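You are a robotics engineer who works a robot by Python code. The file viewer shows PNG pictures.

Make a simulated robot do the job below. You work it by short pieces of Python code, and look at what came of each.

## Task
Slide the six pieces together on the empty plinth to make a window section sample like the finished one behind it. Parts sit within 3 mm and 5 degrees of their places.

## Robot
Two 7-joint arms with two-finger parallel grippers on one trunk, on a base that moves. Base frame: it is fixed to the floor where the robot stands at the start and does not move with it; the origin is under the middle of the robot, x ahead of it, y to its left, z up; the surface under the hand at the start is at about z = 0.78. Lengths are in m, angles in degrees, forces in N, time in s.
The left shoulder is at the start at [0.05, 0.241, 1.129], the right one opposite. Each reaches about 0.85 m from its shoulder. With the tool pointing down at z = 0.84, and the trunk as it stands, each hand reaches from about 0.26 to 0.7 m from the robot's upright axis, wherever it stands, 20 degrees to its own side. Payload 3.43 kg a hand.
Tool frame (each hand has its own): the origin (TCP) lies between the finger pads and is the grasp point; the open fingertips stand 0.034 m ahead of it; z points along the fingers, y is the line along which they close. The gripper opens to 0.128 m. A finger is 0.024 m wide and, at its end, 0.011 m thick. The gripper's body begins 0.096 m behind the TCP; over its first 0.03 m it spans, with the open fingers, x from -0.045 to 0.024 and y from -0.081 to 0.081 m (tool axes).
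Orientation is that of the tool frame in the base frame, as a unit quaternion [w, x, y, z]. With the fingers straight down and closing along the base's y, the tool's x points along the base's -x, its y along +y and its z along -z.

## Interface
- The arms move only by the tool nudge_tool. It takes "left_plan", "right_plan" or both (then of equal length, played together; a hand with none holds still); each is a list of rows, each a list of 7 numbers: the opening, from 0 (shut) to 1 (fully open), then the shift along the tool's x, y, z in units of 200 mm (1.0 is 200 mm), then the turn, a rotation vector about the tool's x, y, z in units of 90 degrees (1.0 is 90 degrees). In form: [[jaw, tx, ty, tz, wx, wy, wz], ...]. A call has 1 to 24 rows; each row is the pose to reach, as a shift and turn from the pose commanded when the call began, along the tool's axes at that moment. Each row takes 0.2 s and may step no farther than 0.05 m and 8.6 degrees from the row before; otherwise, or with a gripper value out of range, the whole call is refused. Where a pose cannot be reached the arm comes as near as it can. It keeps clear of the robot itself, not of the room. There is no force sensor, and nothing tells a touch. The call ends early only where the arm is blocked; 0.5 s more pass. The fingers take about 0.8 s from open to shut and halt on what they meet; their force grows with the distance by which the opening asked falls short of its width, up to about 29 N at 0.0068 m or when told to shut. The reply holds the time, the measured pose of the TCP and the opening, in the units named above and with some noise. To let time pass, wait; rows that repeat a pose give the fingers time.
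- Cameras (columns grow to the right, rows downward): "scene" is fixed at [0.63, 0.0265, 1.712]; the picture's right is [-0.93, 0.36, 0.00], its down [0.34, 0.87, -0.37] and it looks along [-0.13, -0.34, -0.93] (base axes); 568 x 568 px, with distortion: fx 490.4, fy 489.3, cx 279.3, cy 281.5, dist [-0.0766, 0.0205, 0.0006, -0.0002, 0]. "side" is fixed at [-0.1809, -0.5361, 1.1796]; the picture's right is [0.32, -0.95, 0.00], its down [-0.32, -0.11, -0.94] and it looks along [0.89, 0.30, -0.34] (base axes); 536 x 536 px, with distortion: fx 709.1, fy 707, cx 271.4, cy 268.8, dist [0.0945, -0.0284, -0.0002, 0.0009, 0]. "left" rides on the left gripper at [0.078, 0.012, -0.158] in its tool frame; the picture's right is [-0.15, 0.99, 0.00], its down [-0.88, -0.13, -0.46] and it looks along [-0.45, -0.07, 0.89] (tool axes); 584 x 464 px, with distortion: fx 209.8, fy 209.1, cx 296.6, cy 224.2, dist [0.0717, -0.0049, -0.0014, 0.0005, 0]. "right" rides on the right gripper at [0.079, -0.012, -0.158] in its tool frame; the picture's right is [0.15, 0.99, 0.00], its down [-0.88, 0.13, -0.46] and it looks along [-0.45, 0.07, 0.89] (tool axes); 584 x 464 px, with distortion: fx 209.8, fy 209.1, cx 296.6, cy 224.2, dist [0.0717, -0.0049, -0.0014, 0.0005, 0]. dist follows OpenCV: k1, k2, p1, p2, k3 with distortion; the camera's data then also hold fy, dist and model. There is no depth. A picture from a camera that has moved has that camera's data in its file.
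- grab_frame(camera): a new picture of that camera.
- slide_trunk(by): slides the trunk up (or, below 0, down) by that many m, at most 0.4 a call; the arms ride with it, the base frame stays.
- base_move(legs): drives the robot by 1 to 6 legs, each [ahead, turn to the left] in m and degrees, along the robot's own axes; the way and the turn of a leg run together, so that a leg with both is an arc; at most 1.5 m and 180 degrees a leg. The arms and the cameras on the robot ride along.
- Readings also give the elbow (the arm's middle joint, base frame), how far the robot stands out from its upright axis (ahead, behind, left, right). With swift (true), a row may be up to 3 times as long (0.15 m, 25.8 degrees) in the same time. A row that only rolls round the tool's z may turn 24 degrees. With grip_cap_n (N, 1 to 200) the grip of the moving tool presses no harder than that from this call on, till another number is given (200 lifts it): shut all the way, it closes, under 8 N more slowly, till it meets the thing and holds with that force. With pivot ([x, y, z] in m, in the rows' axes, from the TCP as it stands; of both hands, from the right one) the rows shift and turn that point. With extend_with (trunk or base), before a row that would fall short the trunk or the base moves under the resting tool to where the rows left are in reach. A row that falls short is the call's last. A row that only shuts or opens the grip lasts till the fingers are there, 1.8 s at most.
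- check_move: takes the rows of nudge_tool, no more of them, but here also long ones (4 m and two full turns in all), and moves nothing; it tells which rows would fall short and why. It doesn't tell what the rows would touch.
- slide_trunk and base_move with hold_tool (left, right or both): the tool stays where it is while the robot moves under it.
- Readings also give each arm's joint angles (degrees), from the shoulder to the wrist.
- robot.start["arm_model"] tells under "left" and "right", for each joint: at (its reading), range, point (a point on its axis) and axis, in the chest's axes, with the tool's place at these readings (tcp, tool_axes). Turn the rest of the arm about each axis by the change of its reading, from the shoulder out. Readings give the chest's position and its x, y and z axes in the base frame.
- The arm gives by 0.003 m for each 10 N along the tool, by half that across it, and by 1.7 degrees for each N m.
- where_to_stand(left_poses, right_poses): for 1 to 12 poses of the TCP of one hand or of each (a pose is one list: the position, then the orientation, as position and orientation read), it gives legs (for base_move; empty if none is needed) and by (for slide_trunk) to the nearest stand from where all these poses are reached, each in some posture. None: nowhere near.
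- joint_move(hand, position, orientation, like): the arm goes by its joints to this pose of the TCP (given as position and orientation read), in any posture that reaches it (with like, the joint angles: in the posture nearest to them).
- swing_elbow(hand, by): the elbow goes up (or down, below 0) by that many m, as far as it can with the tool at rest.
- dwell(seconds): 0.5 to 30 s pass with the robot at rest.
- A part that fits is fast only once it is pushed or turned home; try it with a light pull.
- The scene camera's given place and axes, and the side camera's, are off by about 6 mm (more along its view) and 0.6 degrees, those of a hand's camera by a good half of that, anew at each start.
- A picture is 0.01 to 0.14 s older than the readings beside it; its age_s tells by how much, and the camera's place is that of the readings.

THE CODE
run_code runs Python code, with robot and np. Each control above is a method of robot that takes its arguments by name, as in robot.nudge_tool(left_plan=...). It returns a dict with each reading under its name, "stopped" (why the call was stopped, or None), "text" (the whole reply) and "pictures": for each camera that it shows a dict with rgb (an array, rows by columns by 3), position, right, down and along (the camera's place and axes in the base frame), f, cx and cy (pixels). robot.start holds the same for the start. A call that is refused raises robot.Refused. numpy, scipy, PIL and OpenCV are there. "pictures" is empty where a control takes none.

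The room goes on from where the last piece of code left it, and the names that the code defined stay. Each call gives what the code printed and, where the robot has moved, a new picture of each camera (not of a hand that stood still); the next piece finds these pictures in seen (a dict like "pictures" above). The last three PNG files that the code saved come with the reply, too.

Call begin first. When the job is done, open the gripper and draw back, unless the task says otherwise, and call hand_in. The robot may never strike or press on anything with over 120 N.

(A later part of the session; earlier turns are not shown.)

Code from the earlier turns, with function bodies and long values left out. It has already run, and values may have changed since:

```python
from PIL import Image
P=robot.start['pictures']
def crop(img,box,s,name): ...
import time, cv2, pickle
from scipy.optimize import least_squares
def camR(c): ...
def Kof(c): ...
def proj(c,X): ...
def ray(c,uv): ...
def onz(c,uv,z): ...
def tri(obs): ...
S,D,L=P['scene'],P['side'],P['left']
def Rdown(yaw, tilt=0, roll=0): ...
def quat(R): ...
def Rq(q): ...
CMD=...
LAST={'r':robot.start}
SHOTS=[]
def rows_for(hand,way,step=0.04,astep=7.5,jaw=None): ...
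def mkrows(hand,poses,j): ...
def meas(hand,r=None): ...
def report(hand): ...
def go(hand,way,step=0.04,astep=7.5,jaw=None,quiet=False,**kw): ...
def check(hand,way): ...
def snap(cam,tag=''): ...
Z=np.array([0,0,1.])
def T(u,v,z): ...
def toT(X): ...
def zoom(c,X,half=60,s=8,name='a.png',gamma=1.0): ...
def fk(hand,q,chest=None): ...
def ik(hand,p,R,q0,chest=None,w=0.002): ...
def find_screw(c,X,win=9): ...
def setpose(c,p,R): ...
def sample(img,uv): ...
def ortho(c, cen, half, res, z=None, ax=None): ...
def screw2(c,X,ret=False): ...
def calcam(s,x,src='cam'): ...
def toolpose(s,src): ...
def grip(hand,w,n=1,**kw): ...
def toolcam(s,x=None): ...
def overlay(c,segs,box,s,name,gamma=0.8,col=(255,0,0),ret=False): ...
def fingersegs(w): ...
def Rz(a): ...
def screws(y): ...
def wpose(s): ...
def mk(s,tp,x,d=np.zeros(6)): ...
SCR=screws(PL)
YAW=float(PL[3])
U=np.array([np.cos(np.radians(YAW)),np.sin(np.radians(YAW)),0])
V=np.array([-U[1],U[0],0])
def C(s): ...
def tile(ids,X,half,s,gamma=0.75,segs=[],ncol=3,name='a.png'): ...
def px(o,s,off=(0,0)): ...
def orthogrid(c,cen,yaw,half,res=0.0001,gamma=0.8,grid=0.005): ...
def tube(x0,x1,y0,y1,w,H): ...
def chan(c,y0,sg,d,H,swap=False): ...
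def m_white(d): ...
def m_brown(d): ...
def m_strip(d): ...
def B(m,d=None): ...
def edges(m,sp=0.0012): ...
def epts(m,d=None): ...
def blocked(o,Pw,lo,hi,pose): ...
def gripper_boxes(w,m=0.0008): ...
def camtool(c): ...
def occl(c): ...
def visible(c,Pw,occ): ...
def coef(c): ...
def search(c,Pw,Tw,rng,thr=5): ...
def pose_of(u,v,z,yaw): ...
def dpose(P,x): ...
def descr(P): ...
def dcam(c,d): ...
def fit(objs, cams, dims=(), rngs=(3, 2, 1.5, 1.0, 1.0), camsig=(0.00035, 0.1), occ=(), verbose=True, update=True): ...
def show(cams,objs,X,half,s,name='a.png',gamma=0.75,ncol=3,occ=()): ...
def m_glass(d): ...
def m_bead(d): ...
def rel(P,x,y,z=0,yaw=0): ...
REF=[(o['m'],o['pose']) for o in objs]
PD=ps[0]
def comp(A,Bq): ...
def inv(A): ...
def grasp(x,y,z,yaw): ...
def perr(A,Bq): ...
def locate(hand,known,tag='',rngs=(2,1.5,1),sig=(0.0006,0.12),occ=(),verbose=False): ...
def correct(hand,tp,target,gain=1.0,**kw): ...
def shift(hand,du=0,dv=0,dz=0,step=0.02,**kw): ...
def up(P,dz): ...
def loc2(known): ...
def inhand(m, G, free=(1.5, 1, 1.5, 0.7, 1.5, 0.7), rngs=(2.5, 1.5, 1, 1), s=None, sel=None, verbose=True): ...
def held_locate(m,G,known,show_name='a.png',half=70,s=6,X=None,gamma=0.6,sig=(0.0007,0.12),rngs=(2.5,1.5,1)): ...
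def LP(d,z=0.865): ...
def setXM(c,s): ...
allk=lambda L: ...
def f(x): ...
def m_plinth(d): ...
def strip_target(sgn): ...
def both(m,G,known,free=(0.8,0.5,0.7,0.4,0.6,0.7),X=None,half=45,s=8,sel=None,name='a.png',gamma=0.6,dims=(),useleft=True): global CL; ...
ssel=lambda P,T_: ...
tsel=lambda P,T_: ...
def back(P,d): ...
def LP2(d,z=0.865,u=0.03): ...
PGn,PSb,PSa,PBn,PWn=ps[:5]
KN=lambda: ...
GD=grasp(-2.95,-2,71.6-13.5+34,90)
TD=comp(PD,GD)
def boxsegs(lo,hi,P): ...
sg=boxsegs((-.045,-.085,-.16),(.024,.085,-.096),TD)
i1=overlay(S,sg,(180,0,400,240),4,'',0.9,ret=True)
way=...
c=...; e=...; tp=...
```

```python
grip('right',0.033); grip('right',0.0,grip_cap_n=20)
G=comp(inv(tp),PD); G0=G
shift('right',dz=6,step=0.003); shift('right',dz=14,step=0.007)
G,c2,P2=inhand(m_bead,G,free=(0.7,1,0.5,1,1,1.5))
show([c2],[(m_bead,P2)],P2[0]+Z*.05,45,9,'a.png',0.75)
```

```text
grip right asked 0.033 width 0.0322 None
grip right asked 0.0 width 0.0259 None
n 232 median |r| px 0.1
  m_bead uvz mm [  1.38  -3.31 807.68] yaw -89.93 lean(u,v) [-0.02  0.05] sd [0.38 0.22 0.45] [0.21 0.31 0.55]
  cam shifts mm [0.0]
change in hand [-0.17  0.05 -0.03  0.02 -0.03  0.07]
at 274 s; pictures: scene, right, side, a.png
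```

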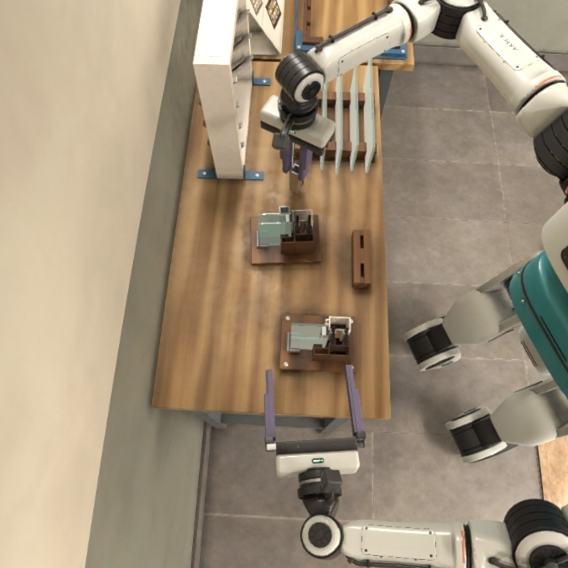

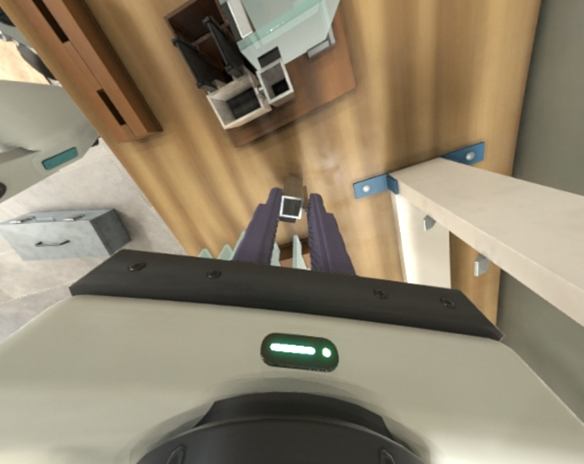

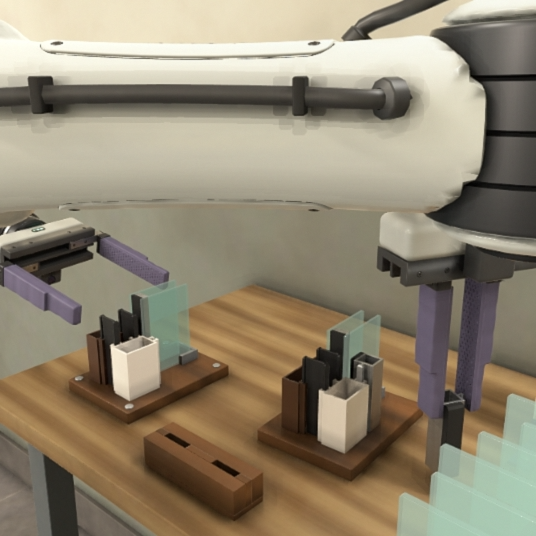

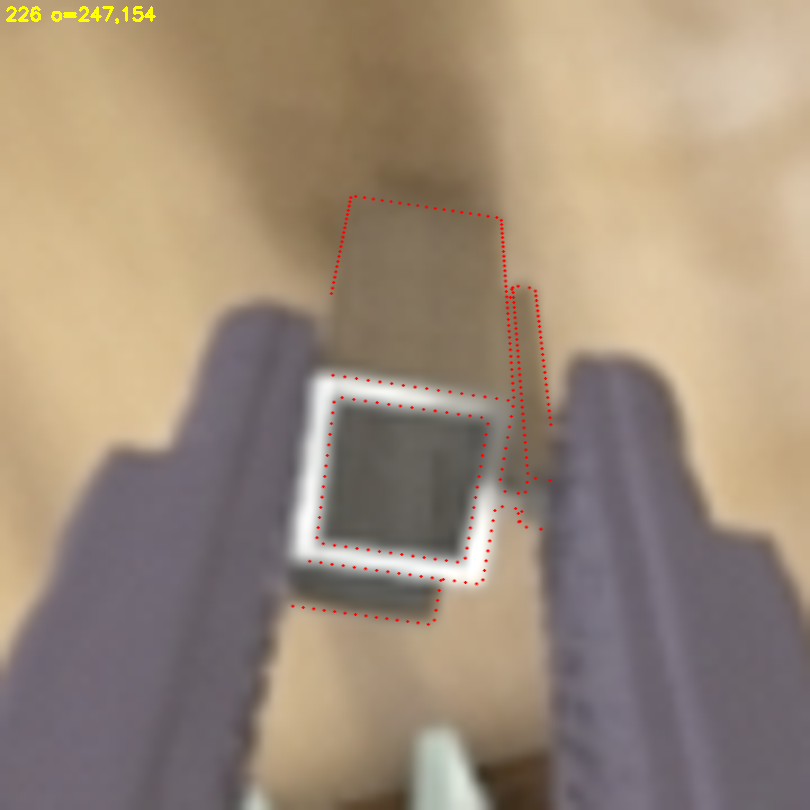

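```python
p=CMD['right'][0]; R=CMD['right'][1]
go('right',[(p-U*0.01+V*0.01+Z*0.05,R),(T(0.03,-0.31,1.005),R)],step=0.025)
go('right',[(T(0.0,-0.22,1.005),Rdown(YAW-70)),(T(0.0,-0.12,1.005),Rdown(YAW-20)),(T(0.035,0.0,1.005),Rdown(YAW)),(T(0.035,0.05,0.995),Rdown(YAW))],step=0.03)
bsel=lambda P,T_:~((P[:,2]<7)&((P[:,0]<-10.5)|(P[:,1]>11)))
tp,Po,Pf,cs=both(m_bead,G,KN(),free=(0.8,0.8,0.5,0.7,0.7,0.7),sel=bsel,half=60,s=6,X=CMD['right'][0]-Z*0.06,gamma=0.75)
Ga=comp(inv(tp),Pf); Tl=(T(0,0,0.9),Rdown(YAW)); print(descr(comp(Tl,G)),'\n',descr(comp(Tl,Ga)))
go('right',[(T(0.03,0.05,0.995),Rdown(YAW+90))])
tp,Po,Pf,cs=both(m_bead,Ga,KN(),free=(0.8,0.8,0.5,0.7,0.7,0.7),sel=bsel,half=60,s=6,X=CMD['right'][0]-Z*0.06,gamma=0.75,name='b.png')
Gb=comp(inv(tp),Pf); print(descr(comp(Tl,Gb)))
```

```text
right t 275.8 pos [ 0.3753 -0.4653  1.0046] err mm [ 0.2 -0.6 -0.4] rot err [-0.25  0.03 -0.04] w 0.0259 q [123.2, 83.6, -106.7, 103.8, 97.3, -105.0, 161.2]
right t 281.2 pos [ 0.5245 -0.1396  0.996 ] err mm [ 0.4 -2.7  1. ] rot err [ 0.09 -0.14 -0.35] w 0.0259 q [109.3, 26.4, -102.4, 79.8, 107.5, -89.6, 75.3]
true-cmd [ 1.07 -2.34 -0.39  0.16 -0.14 -0.32] 
   by grip: uvz mm [ 37.66  44.61 902.28] yaw -90.25 lean(u,v) [-0.16 -0.11] 
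   refit  : uvz mm [ 37.7   44.62 901.7 ] yaw -90.53 lean(u,v) [-0.21 -0.05]
uvz mm [  1.38  -3.31 807.68] yaw -89.93 lean(u,v) [-0.02  0.05] 
 uvz mm [  1.43  -3.3  807.1 ] yaw -90.21 lean(u,v) [-0.07  0.11]
right t 284.1 pos [ 0.5194 -0.1347  0.9946] err mm [-0.2  0.2 -0.4] rot err [ 0.    0.   -0.16] w 0.0259 q [105.1, 27.0, -95.9, 80.9, 103.1, -93.1, -12.7]
true-cmd [ 0.6  -0.49 -0.39  0.06 -0.04 -0.2 ] 
   by grip: uvz mm [ 33.97  51.02 901.71] yaw -0.41 lean(u,v) [-0.15 -0.13] 
   refit  : uvz mm [ 34.21  50.5  902.71] yaw -0.53 lean(u,v) [-0.5  -0.08]
uvz mm [  0.91  -3.53 808.1 ] yaw -90.34 lean(u,v) [-0.03  0.46]
at 284 s; pictures: scene, right, side, a.png, b.png
```

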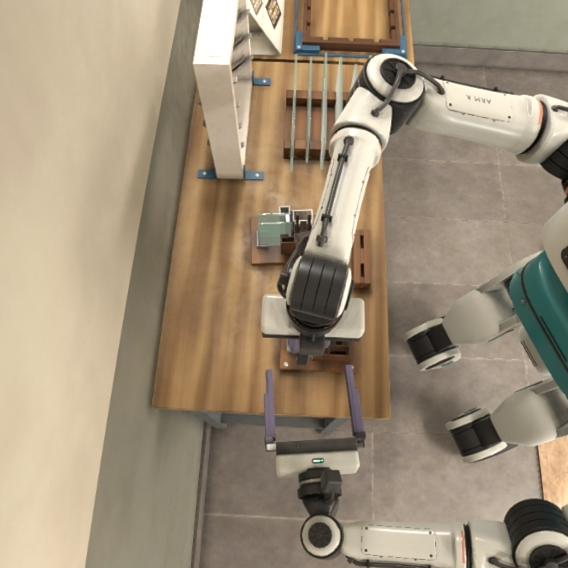

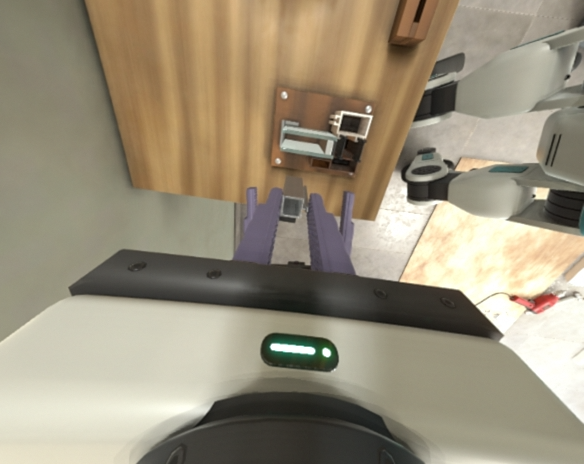

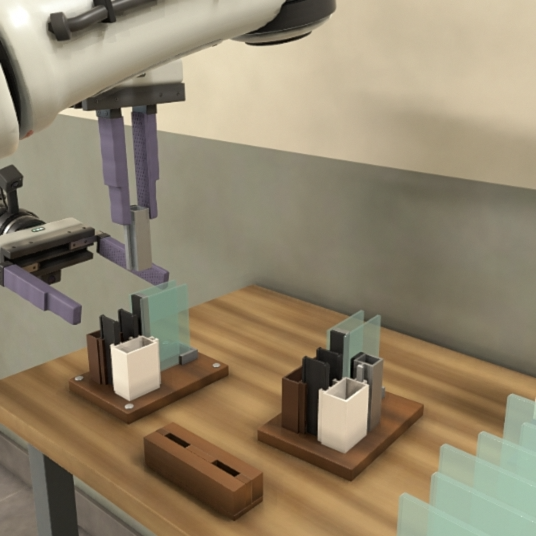

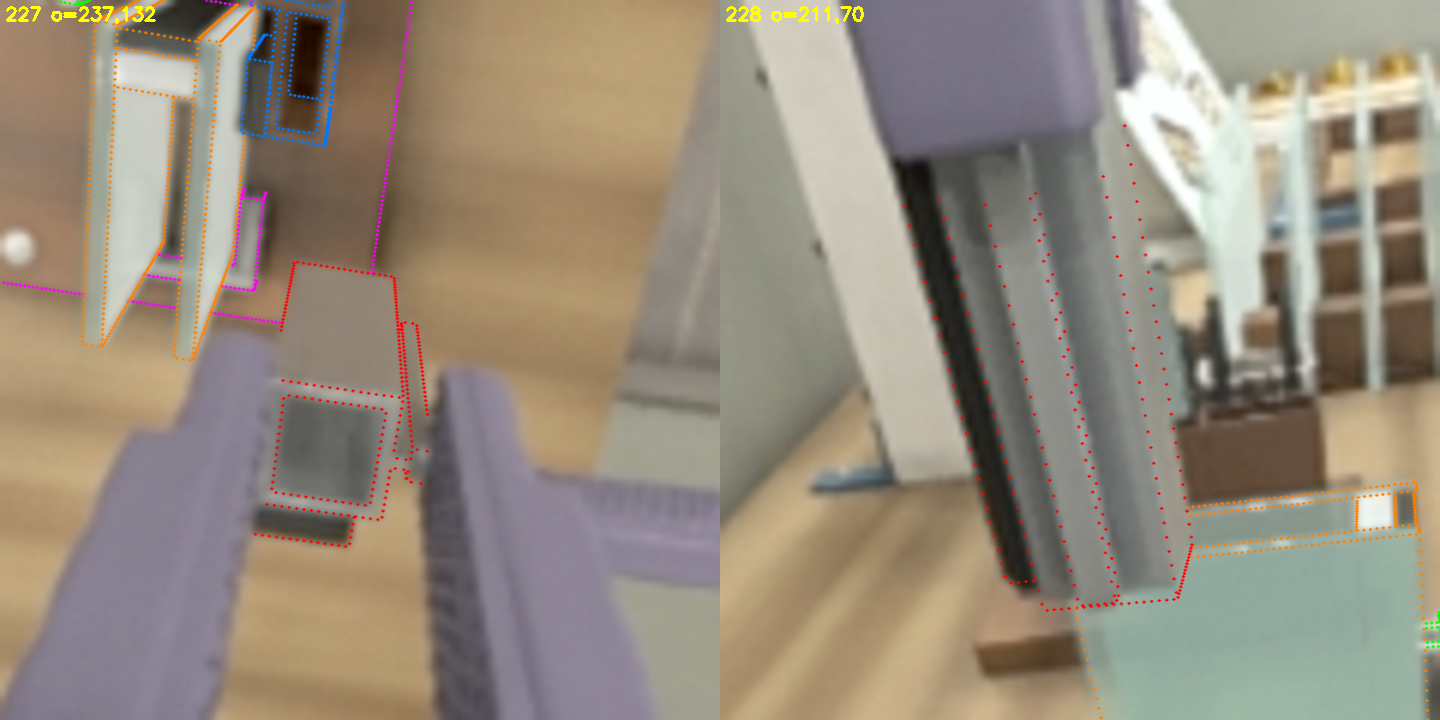

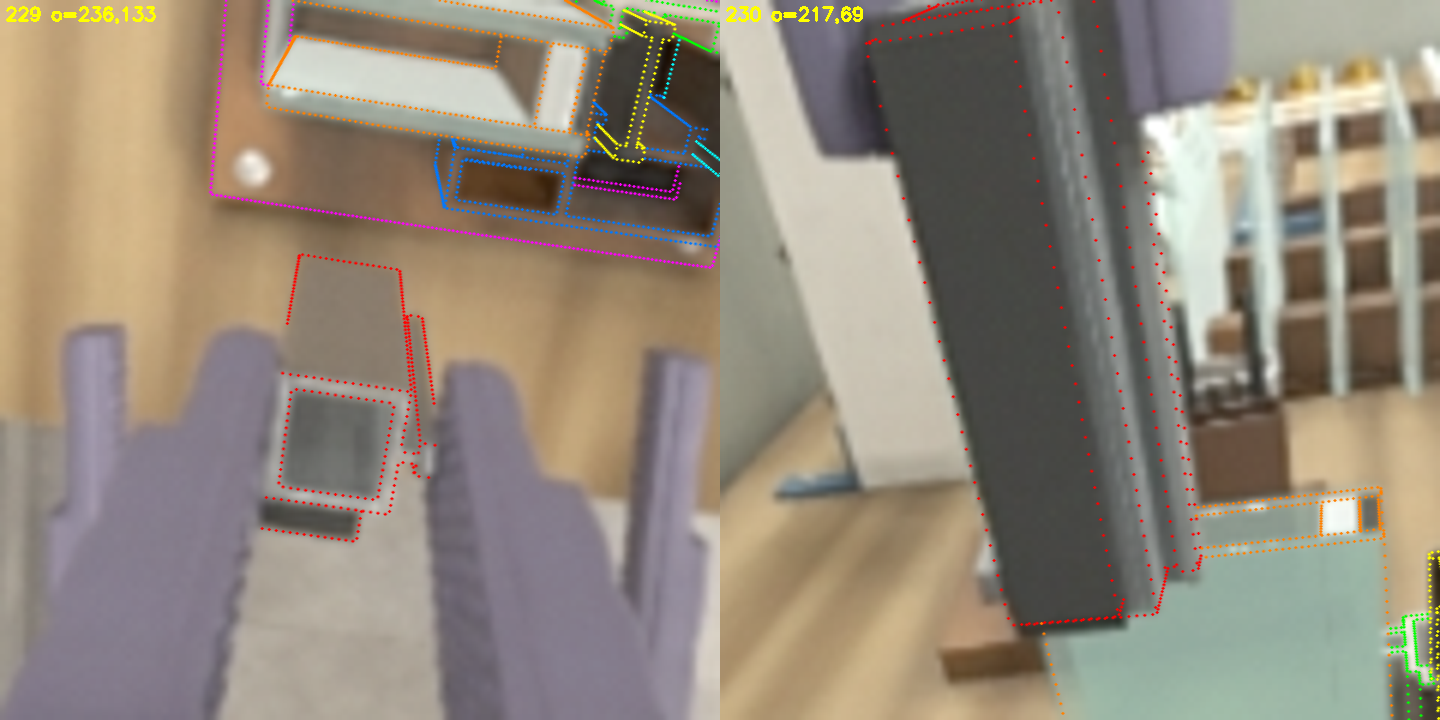

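```python
BT=rel(PWn,36.8,-2.5,0,0.15); BT=(BT[0]*[1,1,0]+Z*0.795,BT[1]); print(descr(BT))
TT=comp(BT,inv(G))
go('right',[(TT[0]-V*0.005+Z*0.108,TT[1]),(TT[0]-V*0.005+Z*0.085,TT[1])],step=0.02)
go('right',[(TT[0]-V*0.0005+Z*0.068,TT[1])],step=0.005)
ss=snap('side')
pts=[(SCR[0],(40+267/3-.33,220+559/3-.33)),(SCR[1],(40+117/3-.33,220+474/3-.33)),(SCR[2],(40+528/3-.33,220+436/3-.33)),(SCR[3],(40+377/3-.33,220+369/3-.33)),(rel(REF[0][1],-20,-13,55)[0],(40+919/3-.33,220+541/3-.33)),(rel(REF[4][1],32.5,-12,95)[0],(40+1022/3-.33,220+286/3-.33))]
def f(x): 
    c=dcam(ss,x); return np.r_[np.ravel([proj(c,X)[0]-uv for X,uv in pts])/0.4,x[:3]/0.01,x[3:]/0.015]
r=least_squares(f,np.zeros(6),x_scale=1e-3); print(r.x,r.fun[:12]*0.4)
c=dcam(ss,r.x); c['occ']=[(*B(m_bead)[:2],comp(CMD['right'],G)),(*gripper_boxes(0.026),tuple(CMD['right']))]
ps,cs=fit(allk(KN()+REF),[c],camsig=(0.003,0.3),rngs=(2,1.5,1,1),verbose=False); CS=cs[0]
show([CS],KN()+[(m_bead,comp(CMD['right'],G))],T(0,-0.01,0.86),70,7,'b.png',0.75)
def three(m,G,known,free=(0.5,0.7,0.5,0.5,0.5,0.6),sel=None,X=None,name='a.png',half=42,s=6):
    tp,Po,Pf,cs=both(m,G,known,free=free,sel=sel,name=None)
    ss=snap('side'); c=dict(CS); c['rgb']=ss['rgb']; c['id']=ss['id']; gb=(*gripper_boxes(LAST['r']['right_width']),tp); c['occ']=[gb,(*B(m)[:2],Po)]
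    _,c2=fit(allk([k for k in known if k[0] in(m_white,m_brown)]),[c],camsig=(0.0002,0.01),rngs=(1,1),verbose=False); c=c2[0]; c['occ']=[gb]; c['sig']=(0.00003,0.003)
    o=dict(m=m,pose=Po,free=list(free)); 
    if sel: o['sel']=sel
    ps,cs=fit([o],cs+[c],occ=[(*B(mm)[:2],P) for mm,P in known],rngs=(1.5,1,1),verbose=False); print('   3 cams :',descr(ps[0]))
    if name: show(cs,[(m,ps[0])]+known,X,half,s,name,0.75)
    return tp,Po,ps[0],cs
XB=T(-0.005,-0.026,0.87)
tp,Po,Pf,cs=three(m_bead,G,KN(),sel=bsel,X=XB); print(perr(Pf,BT).round(2))
```

```text
uvz mm [  2.04 -26.78 795.  ] yaw -0.41 lean(u,v) [0. 0.]
right t 285.9 pos [ 0.4567 -0.1993  0.9723] err mm [-0.9 -0.8 -0. ] rot err [-0.1  -0.12  0.06] w 0.0259 q [105.1, 43.9, -96.8, 102.1, 101.3, -91.4, -8.0]
right t 287.1 pos [ 0.4605 -0.195   0.9551] err mm [ 1.1 -0.6 -0.2] rot err [-0.1  -0.12 -0.09] w 0.0259 q [104.3, 43.1, -98.9, 101.9, 100.3, -88.9, -7.8]
[ 0.0011 -0.0003 -0.0008  0.0008 -0.0059  0.0043] [ 0.0681 -0.1873 -0.2734  0.2321  0.3515  0.03    0.0044 -0.1752  0.0428 -0.0165 -0.1741  0.1092]
true-cmd [-0.   -0.39 -1.06 -0.07 -0.15 -0.15] 
   by grip: uvz mm [  2.28 -27.79 861.94] yaw -0.57 lean(u,v) [-0.15  0.07] 
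   refit  : uvz mm [  2.46 -28.15 862.79] yaw -0.54 lean(u,v) [-0.33 -0.12]
   3 cams : uvz mm [  2.42 -28.13 862.91] yaw -0.38 lean(u,v) [-0.25 -0.16]
[ 0.38 -1.35 67.91  0.16 -0.25  0.04]
at 287 s; pictures: scene, right, side, b.png, a.png
```

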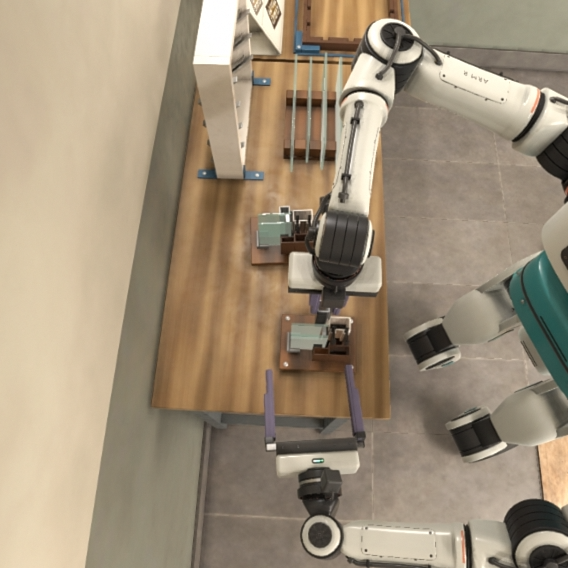

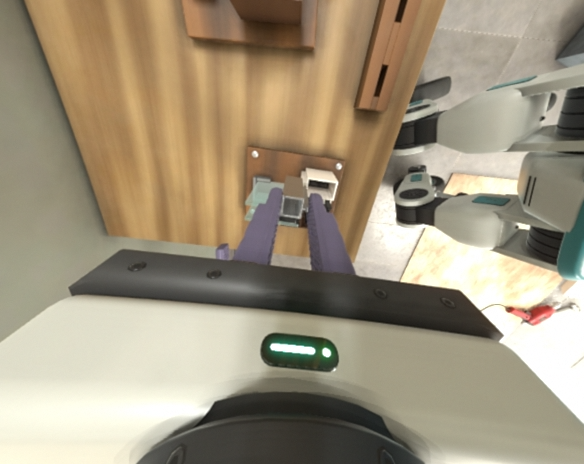

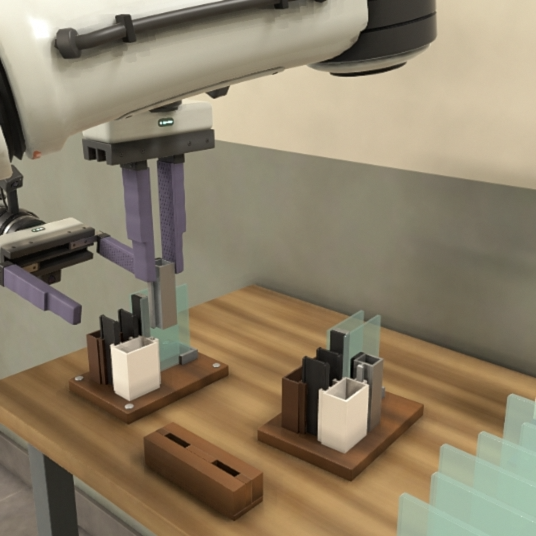

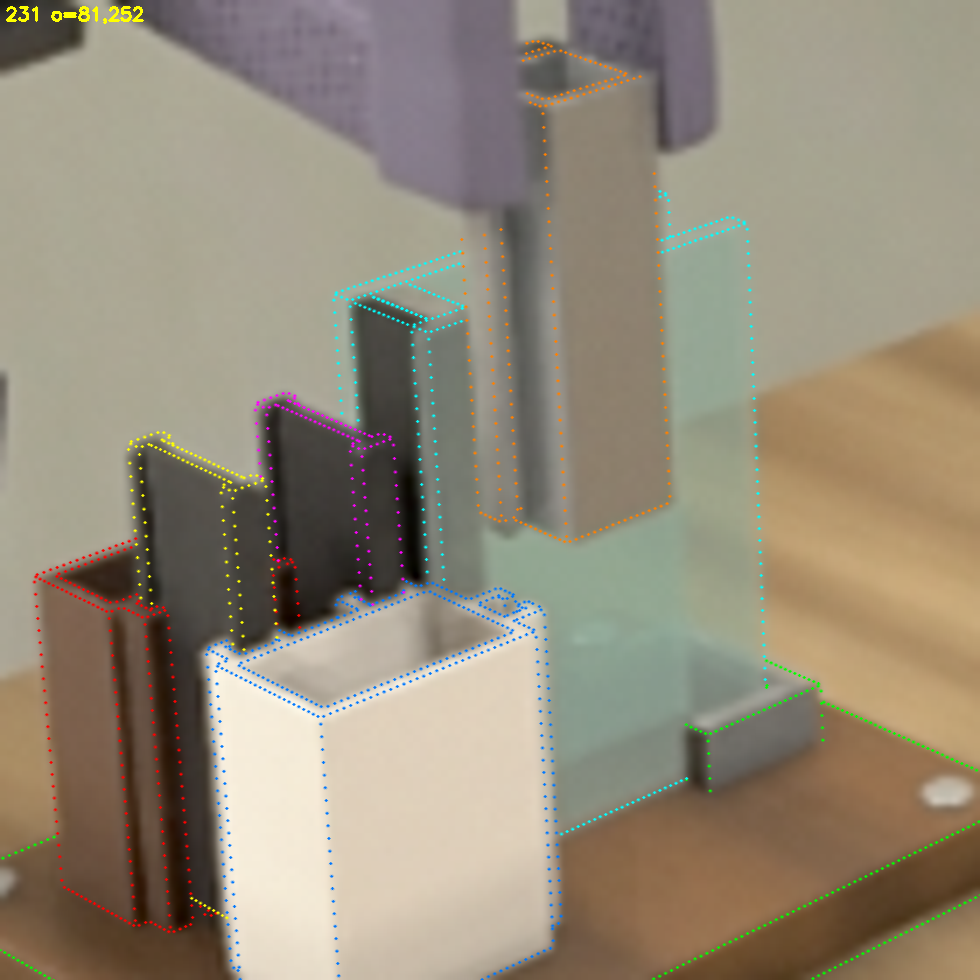

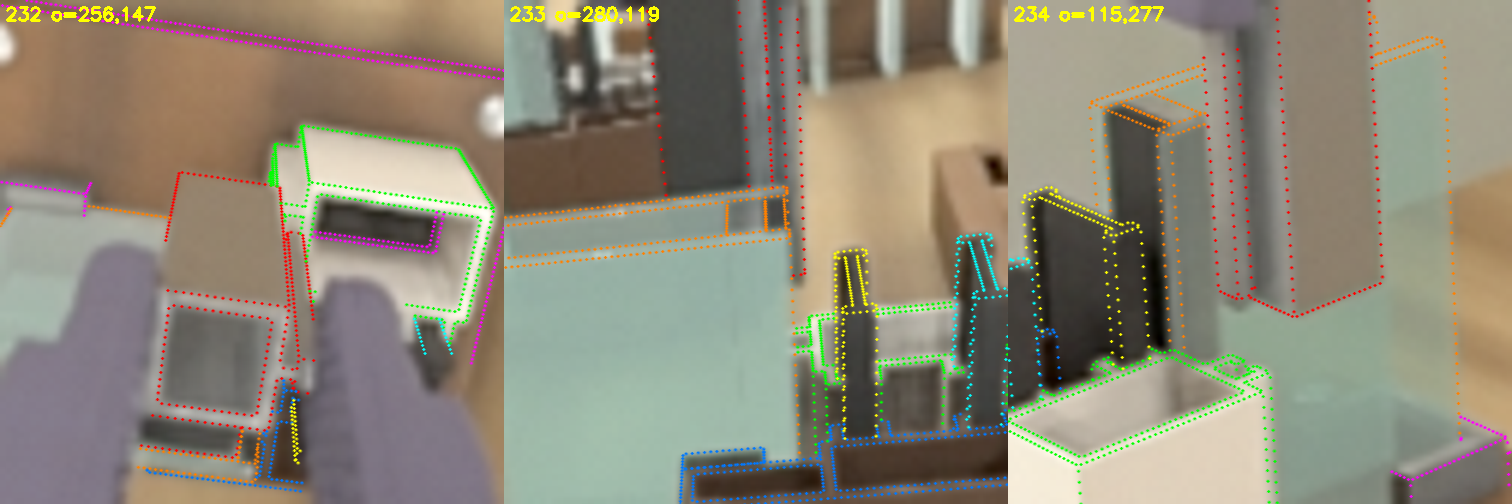

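```python
BT2=(BT[0]+U*0.00015,BT[1])
e=(perr(Pf,BT2)+perr(Po,BT2))/2
for dz in(-4,-3,-2.5):
    shift('right',-e[0]*.6,-e[1]*.6,dz,step=0.003)
    tp,Po,Pf,cs=three(m_bead,G,KN(),sel=bsel,X=XB); e=(perr(Pf,BT2)+perr(Po,BT2))/2; print(e.round(2))
```

```text
true-cmd [-0.14 -0.08 -1.04 -0.08 -0.11 -0.13] 
   by grip: uvz mm [  1.98 -26.79 857.97] yaw -0.54 lean(u,v) [-0.11  0.08] 
   refit  : uvz mm [  2.18 -27.1  858.59] yaw -0.53 lean(u,v) [-0.35 -0.06]
   3 cams : uvz mm [  2.13 -27.04 858.66] yaw -0.39 lean(u,v) [-0.28 -0.13]
[-0.13 -0.13 63.32  0.02 -0.19 -0.05]
true-cmd [ 0.16  0.   -1.6   0.02 -0.11 -0.17] 
   by grip: uvz mm [  2.37 -26.46 854.4 ] yaw -0.58 lean(u,v) [-0.11 -0.02] 
   refit  : uvz mm [  2.54 -26.8  855.21] yaw -0.46 lean(u,v) [-0.4 -0.2]
   3 cams : uvz mm [  2.42 -26.53 855.32] yaw -0.41 lean(u,v) [-0.31 -0.4 ]
[ 0.21  0.28 59.86  0.21 -0.21 -0.08]
true-cmd [ 0.34  0.23 -1.01  0.01 -0.16 -0.14] 
   by grip: uvz mm [  2.5  -26.43 852.5 ] yaw -0.55 lean(u,v) [-0.16 -0.01] 
   refit  : uvz mm [  2.66 -26.72 853.04] yaw -0.46 lean(u,v) [-0.42 -0.14]
   3 cams : uvz mm [  2.56 -26.49 853.12] yaw -0.44 lean(u,v) [-0.34 -0.31]
[ 0.34  0.32 57.81  0.16 -0.25 -0.08]
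at 289 s; pictures: scene, right, side, a.png
```

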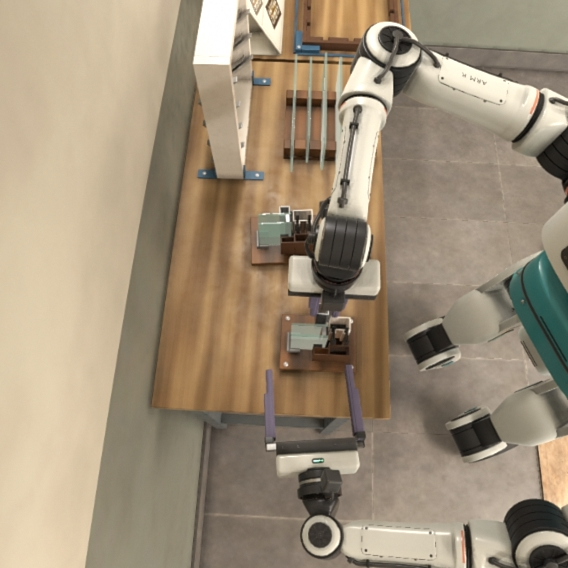

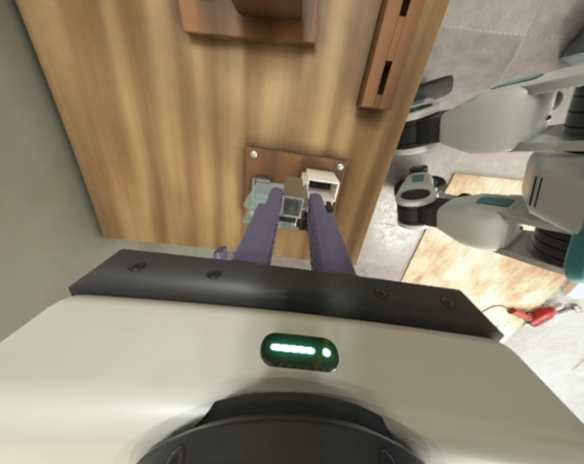

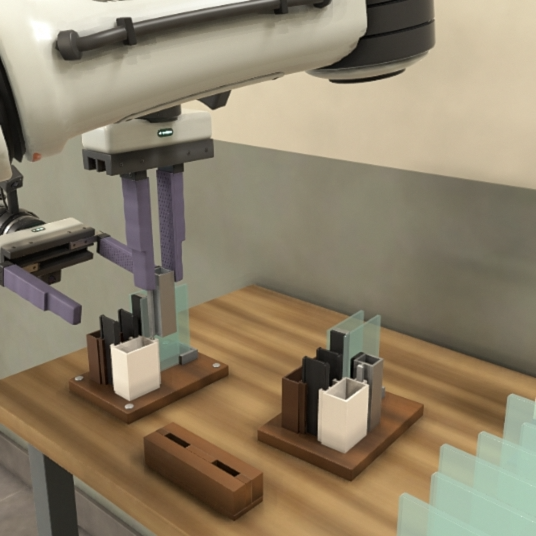

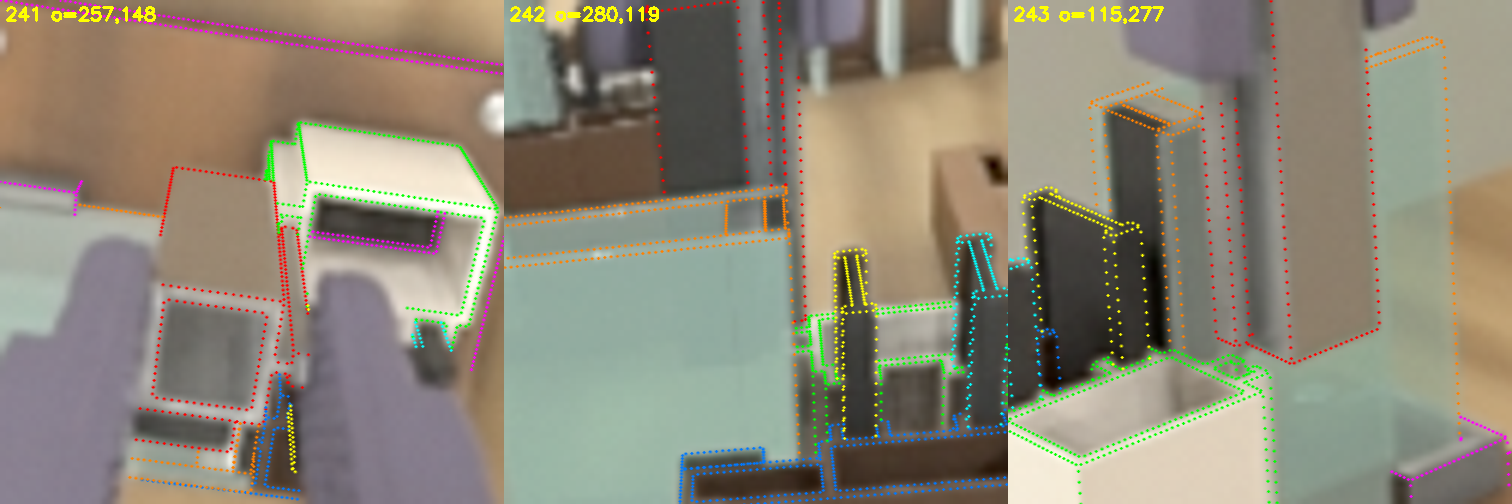

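```python
for du,dv,dz in((-0.3,-0.2,-2),(0,0,-2),(0,0,-2.5),(0,0,-3),(0,0,-3)):
    shift('right',du,dv,dz,step=0.002)
    tp,Po,Pf,cs=three(m_bead,G,KN(),sel=bsel,X=XB); e=(perr(Pf,BT)+perr(Po,BT))/2; print(e.round(2))
    if perr(tp,CMD['right'])[2]>0.6 or Pf[0][2]-Po[0][2]>0.002: print('resistance'); break
show(cs,[],XB,42,6,'b.png',0.75)
```

```text
true-cmd [-0.24 -0.23 -0.88  0.02 -0.19 -0.17] 
   by grip: uvz mm [  1.66 -27.07 850.63] yaw -0.58 lean(u,v) [-0.19 -0.02] 
   refit  : uvz mm [  1.93 -27.33 851.17] yaw -0.55 lean(u,v) [-0.59 -0.17]
   3 cams : uvz mm [  1.93 -27.26 851.24] yaw -0.27 lean(u,v) [-0.56 -0.24]
[-0.25 -0.39 55.94  0.13 -0.37 -0.01]
true-cmd [-0.17 -0.13 -0.69  0.03 -0.16 -0.14] 
   by grip: uvz mm [  1.69 -26.96 848.82] yaw -0.56 lean(u,v) [-0.16 -0.03] 
   refit  : uvz mm [  1.96 -27.28 849.53] yaw -0.49 lean(u,v) [-0.62 -0.19]
   3 cams : uvz mm [  1.81 -27.04 849.66] yaw -0.45 lean(u,v) [-0.5  -0.38]
[-0.29 -0.22 54.24  0.2  -0.33 -0.09]
true-cmd [-0.07 -0.65 -0.54  0.01 -0.11 -0.22] 
   by grip: uvz mm [  1.72 -27.51 846.46] yaw -0.63 lean(u,v) [-0.11 -0.01] 
   refit  : uvz mm [  1.97 -27.71 846.85] yaw -0.56 lean(u,v) [-0.59 -0.17]
   3 cams : uvz mm [  1.86 -27.51 846.9 ] yaw -0.46 lean(u,v) [-0.49 -0.33]
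[-0.25 -0.73 51.68  0.17 -0.3  -0.13]
true-cmd [-0.05 -0.36 -0.55 -0.   -0.1  -0.18] 
   by grip: uvz mm [  1.72 -27.23 843.46] yaw -0.59 lean(u,v) [-0.1  0. ] 
   refit  : uvz mm [  2.02 -27.55 844.17] yaw -0.60 lean(u,v) [-0.6  -0.17]
   3 cams : uvz mm [  1.84 -27.33 844.17] yaw -0.55 lean(u,v) [-0.46 -0.31]
[-0.26 -0.5  48.82  0.15 -0.28 -0.16]
true-cmd [-0.   -0.37 -0.28  0.   -0.09 -0.17] 
   by grip: uvz mm [  1.75 -27.24 840.73] yaw -0.59 lean(u,v) [-0.09 -0.  ] 
   refit  : uvz mm [  2.05 -27.36 840.83] yaw -0.47 lean(u,v) [-0.59 -0.12]
   3 cams : uvz mm [  1.92 -27.13 840.92] yaw -0.38 lean(u,v) [-0.49 -0.3 ]
[-0.2  -0.4  45.82  0.15 -0.29 -0.07]
at 293 s; pictures: scene, right, side, a.png, b.png
```

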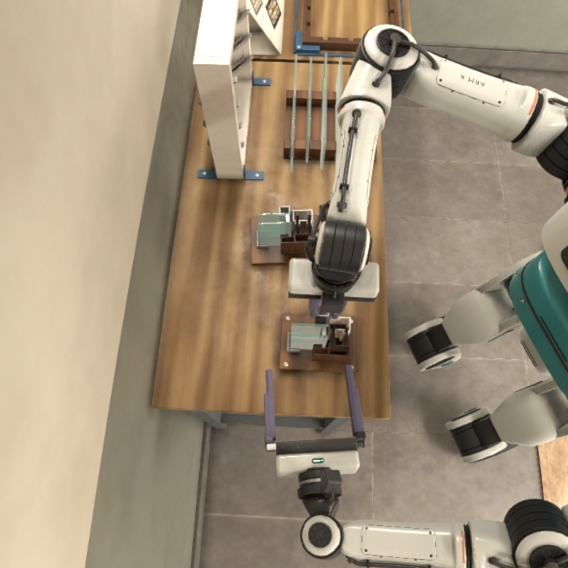

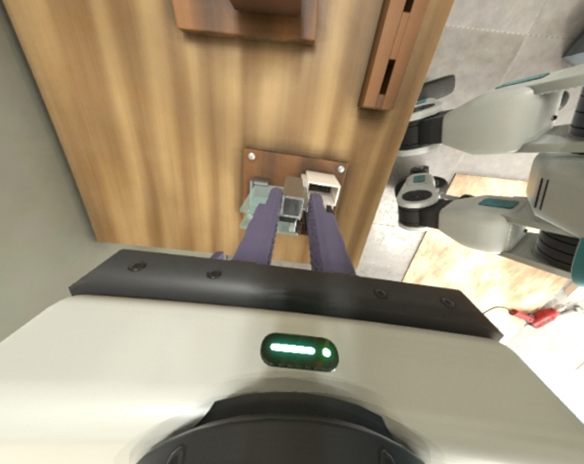

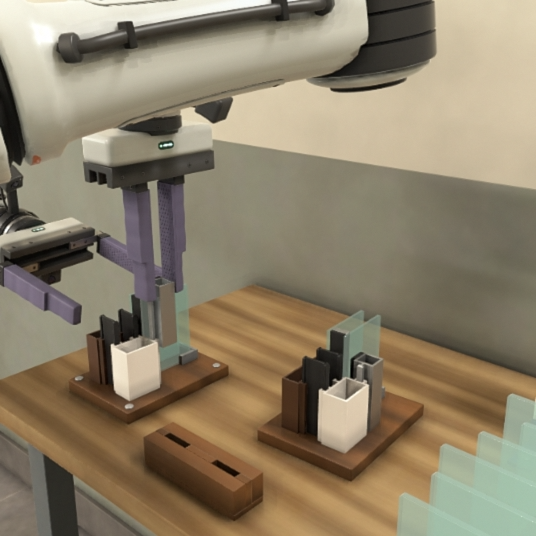

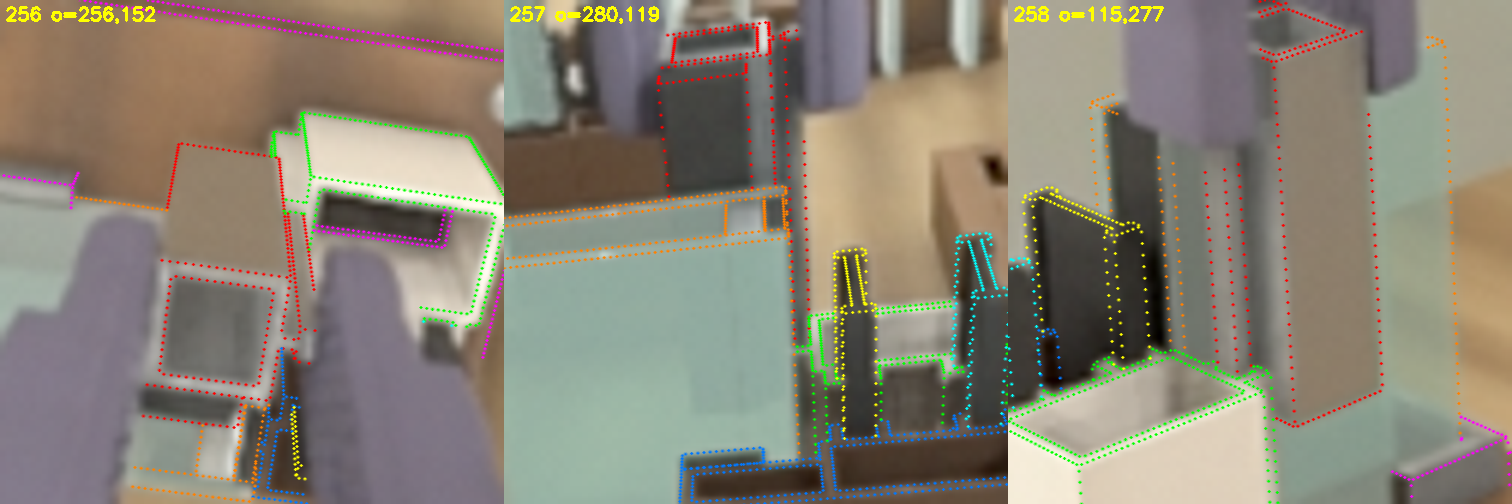

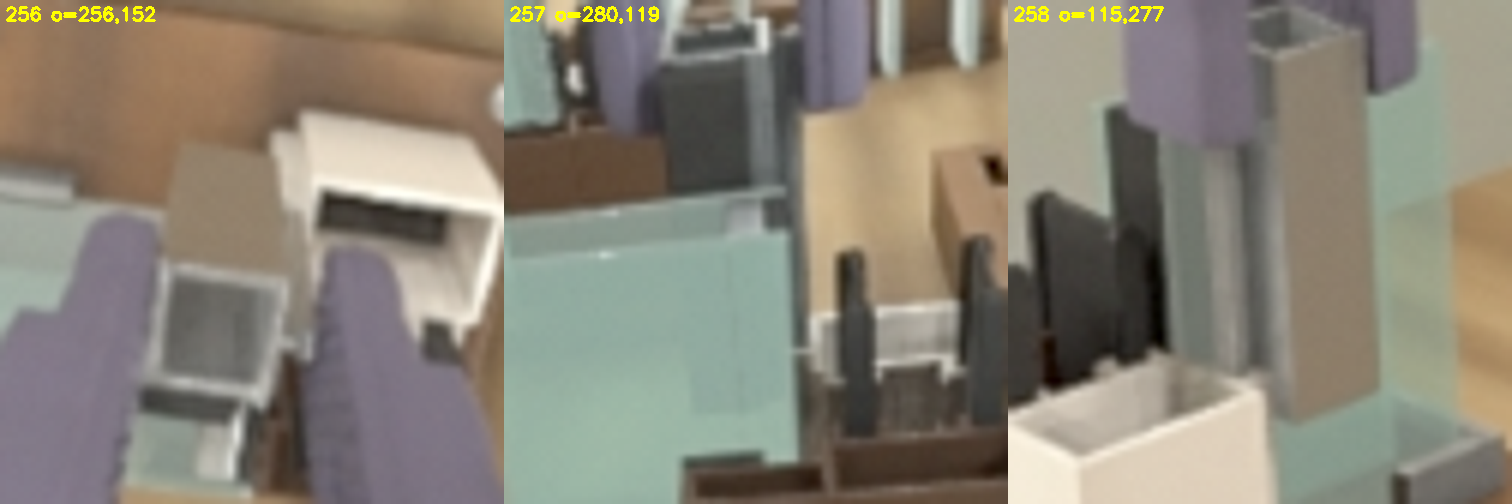

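```python
for du,dv,dz in((0.25,0.25,-6),(0.1,0,-7),(0.1,0,-7),(0,0,-7),(0,0,-7),(0,0,-7)):
    shift('right',du,dv,dz,step=0.003)
    tp,Po,Pf,cs=three(m_bead,G,KN(),sel=bsel,X=T(-0.005,-0.026,0.85)); e=(perr(Pf,BT)+perr(Po,BT))/2; print(e.round(2))
    if perr(tp,CMD['right'])[2]>1.5 or Pf[0][2]-Po[0][2]>0.002: print('resistance'); break
print('fingertip z',tp[0][2]-0.034)
```

```text
true-cmd [-0.01 -0.61 -0.98  0.02 -0.12 -0.14] 
   by grip: uvz mm [  2.04 -27.2  834.03] yaw -0.55 lean(u,v) [-0.12 -0.02] 
   refit  : uvz mm [  2.39 -27.3  834.34] yaw -0.46 lean(u,v) [-0.65 -0.23]
   3 cams : uvz mm [  2.26 -26.97 834.44] yaw -0.43 lean(u,v) [-0.57 -0.48]
[ 0.11 -0.31 39.23  0.25 -0.35 -0.07]
true-cmd [ 0.17 -0.44 -1.29 -0.05 -0.06 -0.15] 
   by grip: uvz mm [  2.22 -27.14 826.71] yaw -0.57 lean(u,v) [-0.06  0.05] 
   refit  : uvz mm [  2.49 -27.24 826.93] yaw -0.33 lean(u,v) [-0.5  -0.11]
   3 cams : uvz mm [  2.4  -27.03 827.2 ] yaw -0.29 lean(u,v) [-0.43 -0.32]
[ 0.27 -0.3  31.96  0.14 -0.24 -0.01]
true-cmd [-0.15 -0.47  0.03 -0.04 -0.08 -0.16] 
   by grip: uvz mm [  2.04 -27.16 821.04] yaw -0.57 lean(u,v) [-0.08  0.04] 
   refit  : uvz mm [  2.34 -27.31 821.16] yaw -0.41 lean(u,v) [-0.47 -0.05]
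   3 cams : uvz mm [  2.23 -27.08 821.33] yaw -0.38 lean(u,v) [-0.39 -0.24]
[ 0.09 -0.34 26.18  0.1  -0.24 -0.06]
true-cmd [ 0.62 -0.42 -0.49 -0.   -0.1  -0.26] 
   by grip: uvz mm [  2.83 -27.06 813.51] yaw -0.67 lean(u,v) [-0.1   0.01] 
   refit  : uvz mm [  3.05 -27.06 813.56] yaw -0.52 lean(u,v) [-0.36 -0.17]
   3 cams : uvz mm [  2.95 -26.94 813.64] yaw -0.54 lean(u,v) [-0.27 -0.27]
[ 0.85 -0.22 18.57  0.13 -0.19 -0.19]
true-cmd [ 0.57 -0.58 -0.34  0.   -0.02 -0.26] 
   by grip: uvz mm [  2.66 -27.2  806.66] yaw -0.67 lean(u,v) [-0.02 -0.  ] 
   refit  : uvz mm [  2.91 -27.17 806.63] yaw -0.57 lean(u,v) [-0.39 -0.17]
   3 cams : uvz mm [  2.79 -27.15 807.13] yaw -0.61 lean(u,v) [-0.27 -0.33]
[ 0.69 -0.39 11.9   0.17 -0.15 -0.23]
true-cmd [ 0.68 -0.52  0.09 -0.03 -0.05 -0.25] 
   by grip: uvz mm [  2.82 -27.19 800.09] yaw -0.67 lean(u,v) [-0.05  0.03] 
   refit  : uvz mm [  2.98 -27.18 800.03] yaw -0.55 lean(u,v) [-0.38 -0.12]
   3 cams : uvz mm [  2.83 -27.22 800.43] yaw -0.59 lean(u,v) [-0.26 -0.21]
[ 0.79 -0.42  5.26  0.09 -0.15 -0.21]
fingertip z 0.8584096126339376
at 298 s; pictures: scene, right, side, a.png
```

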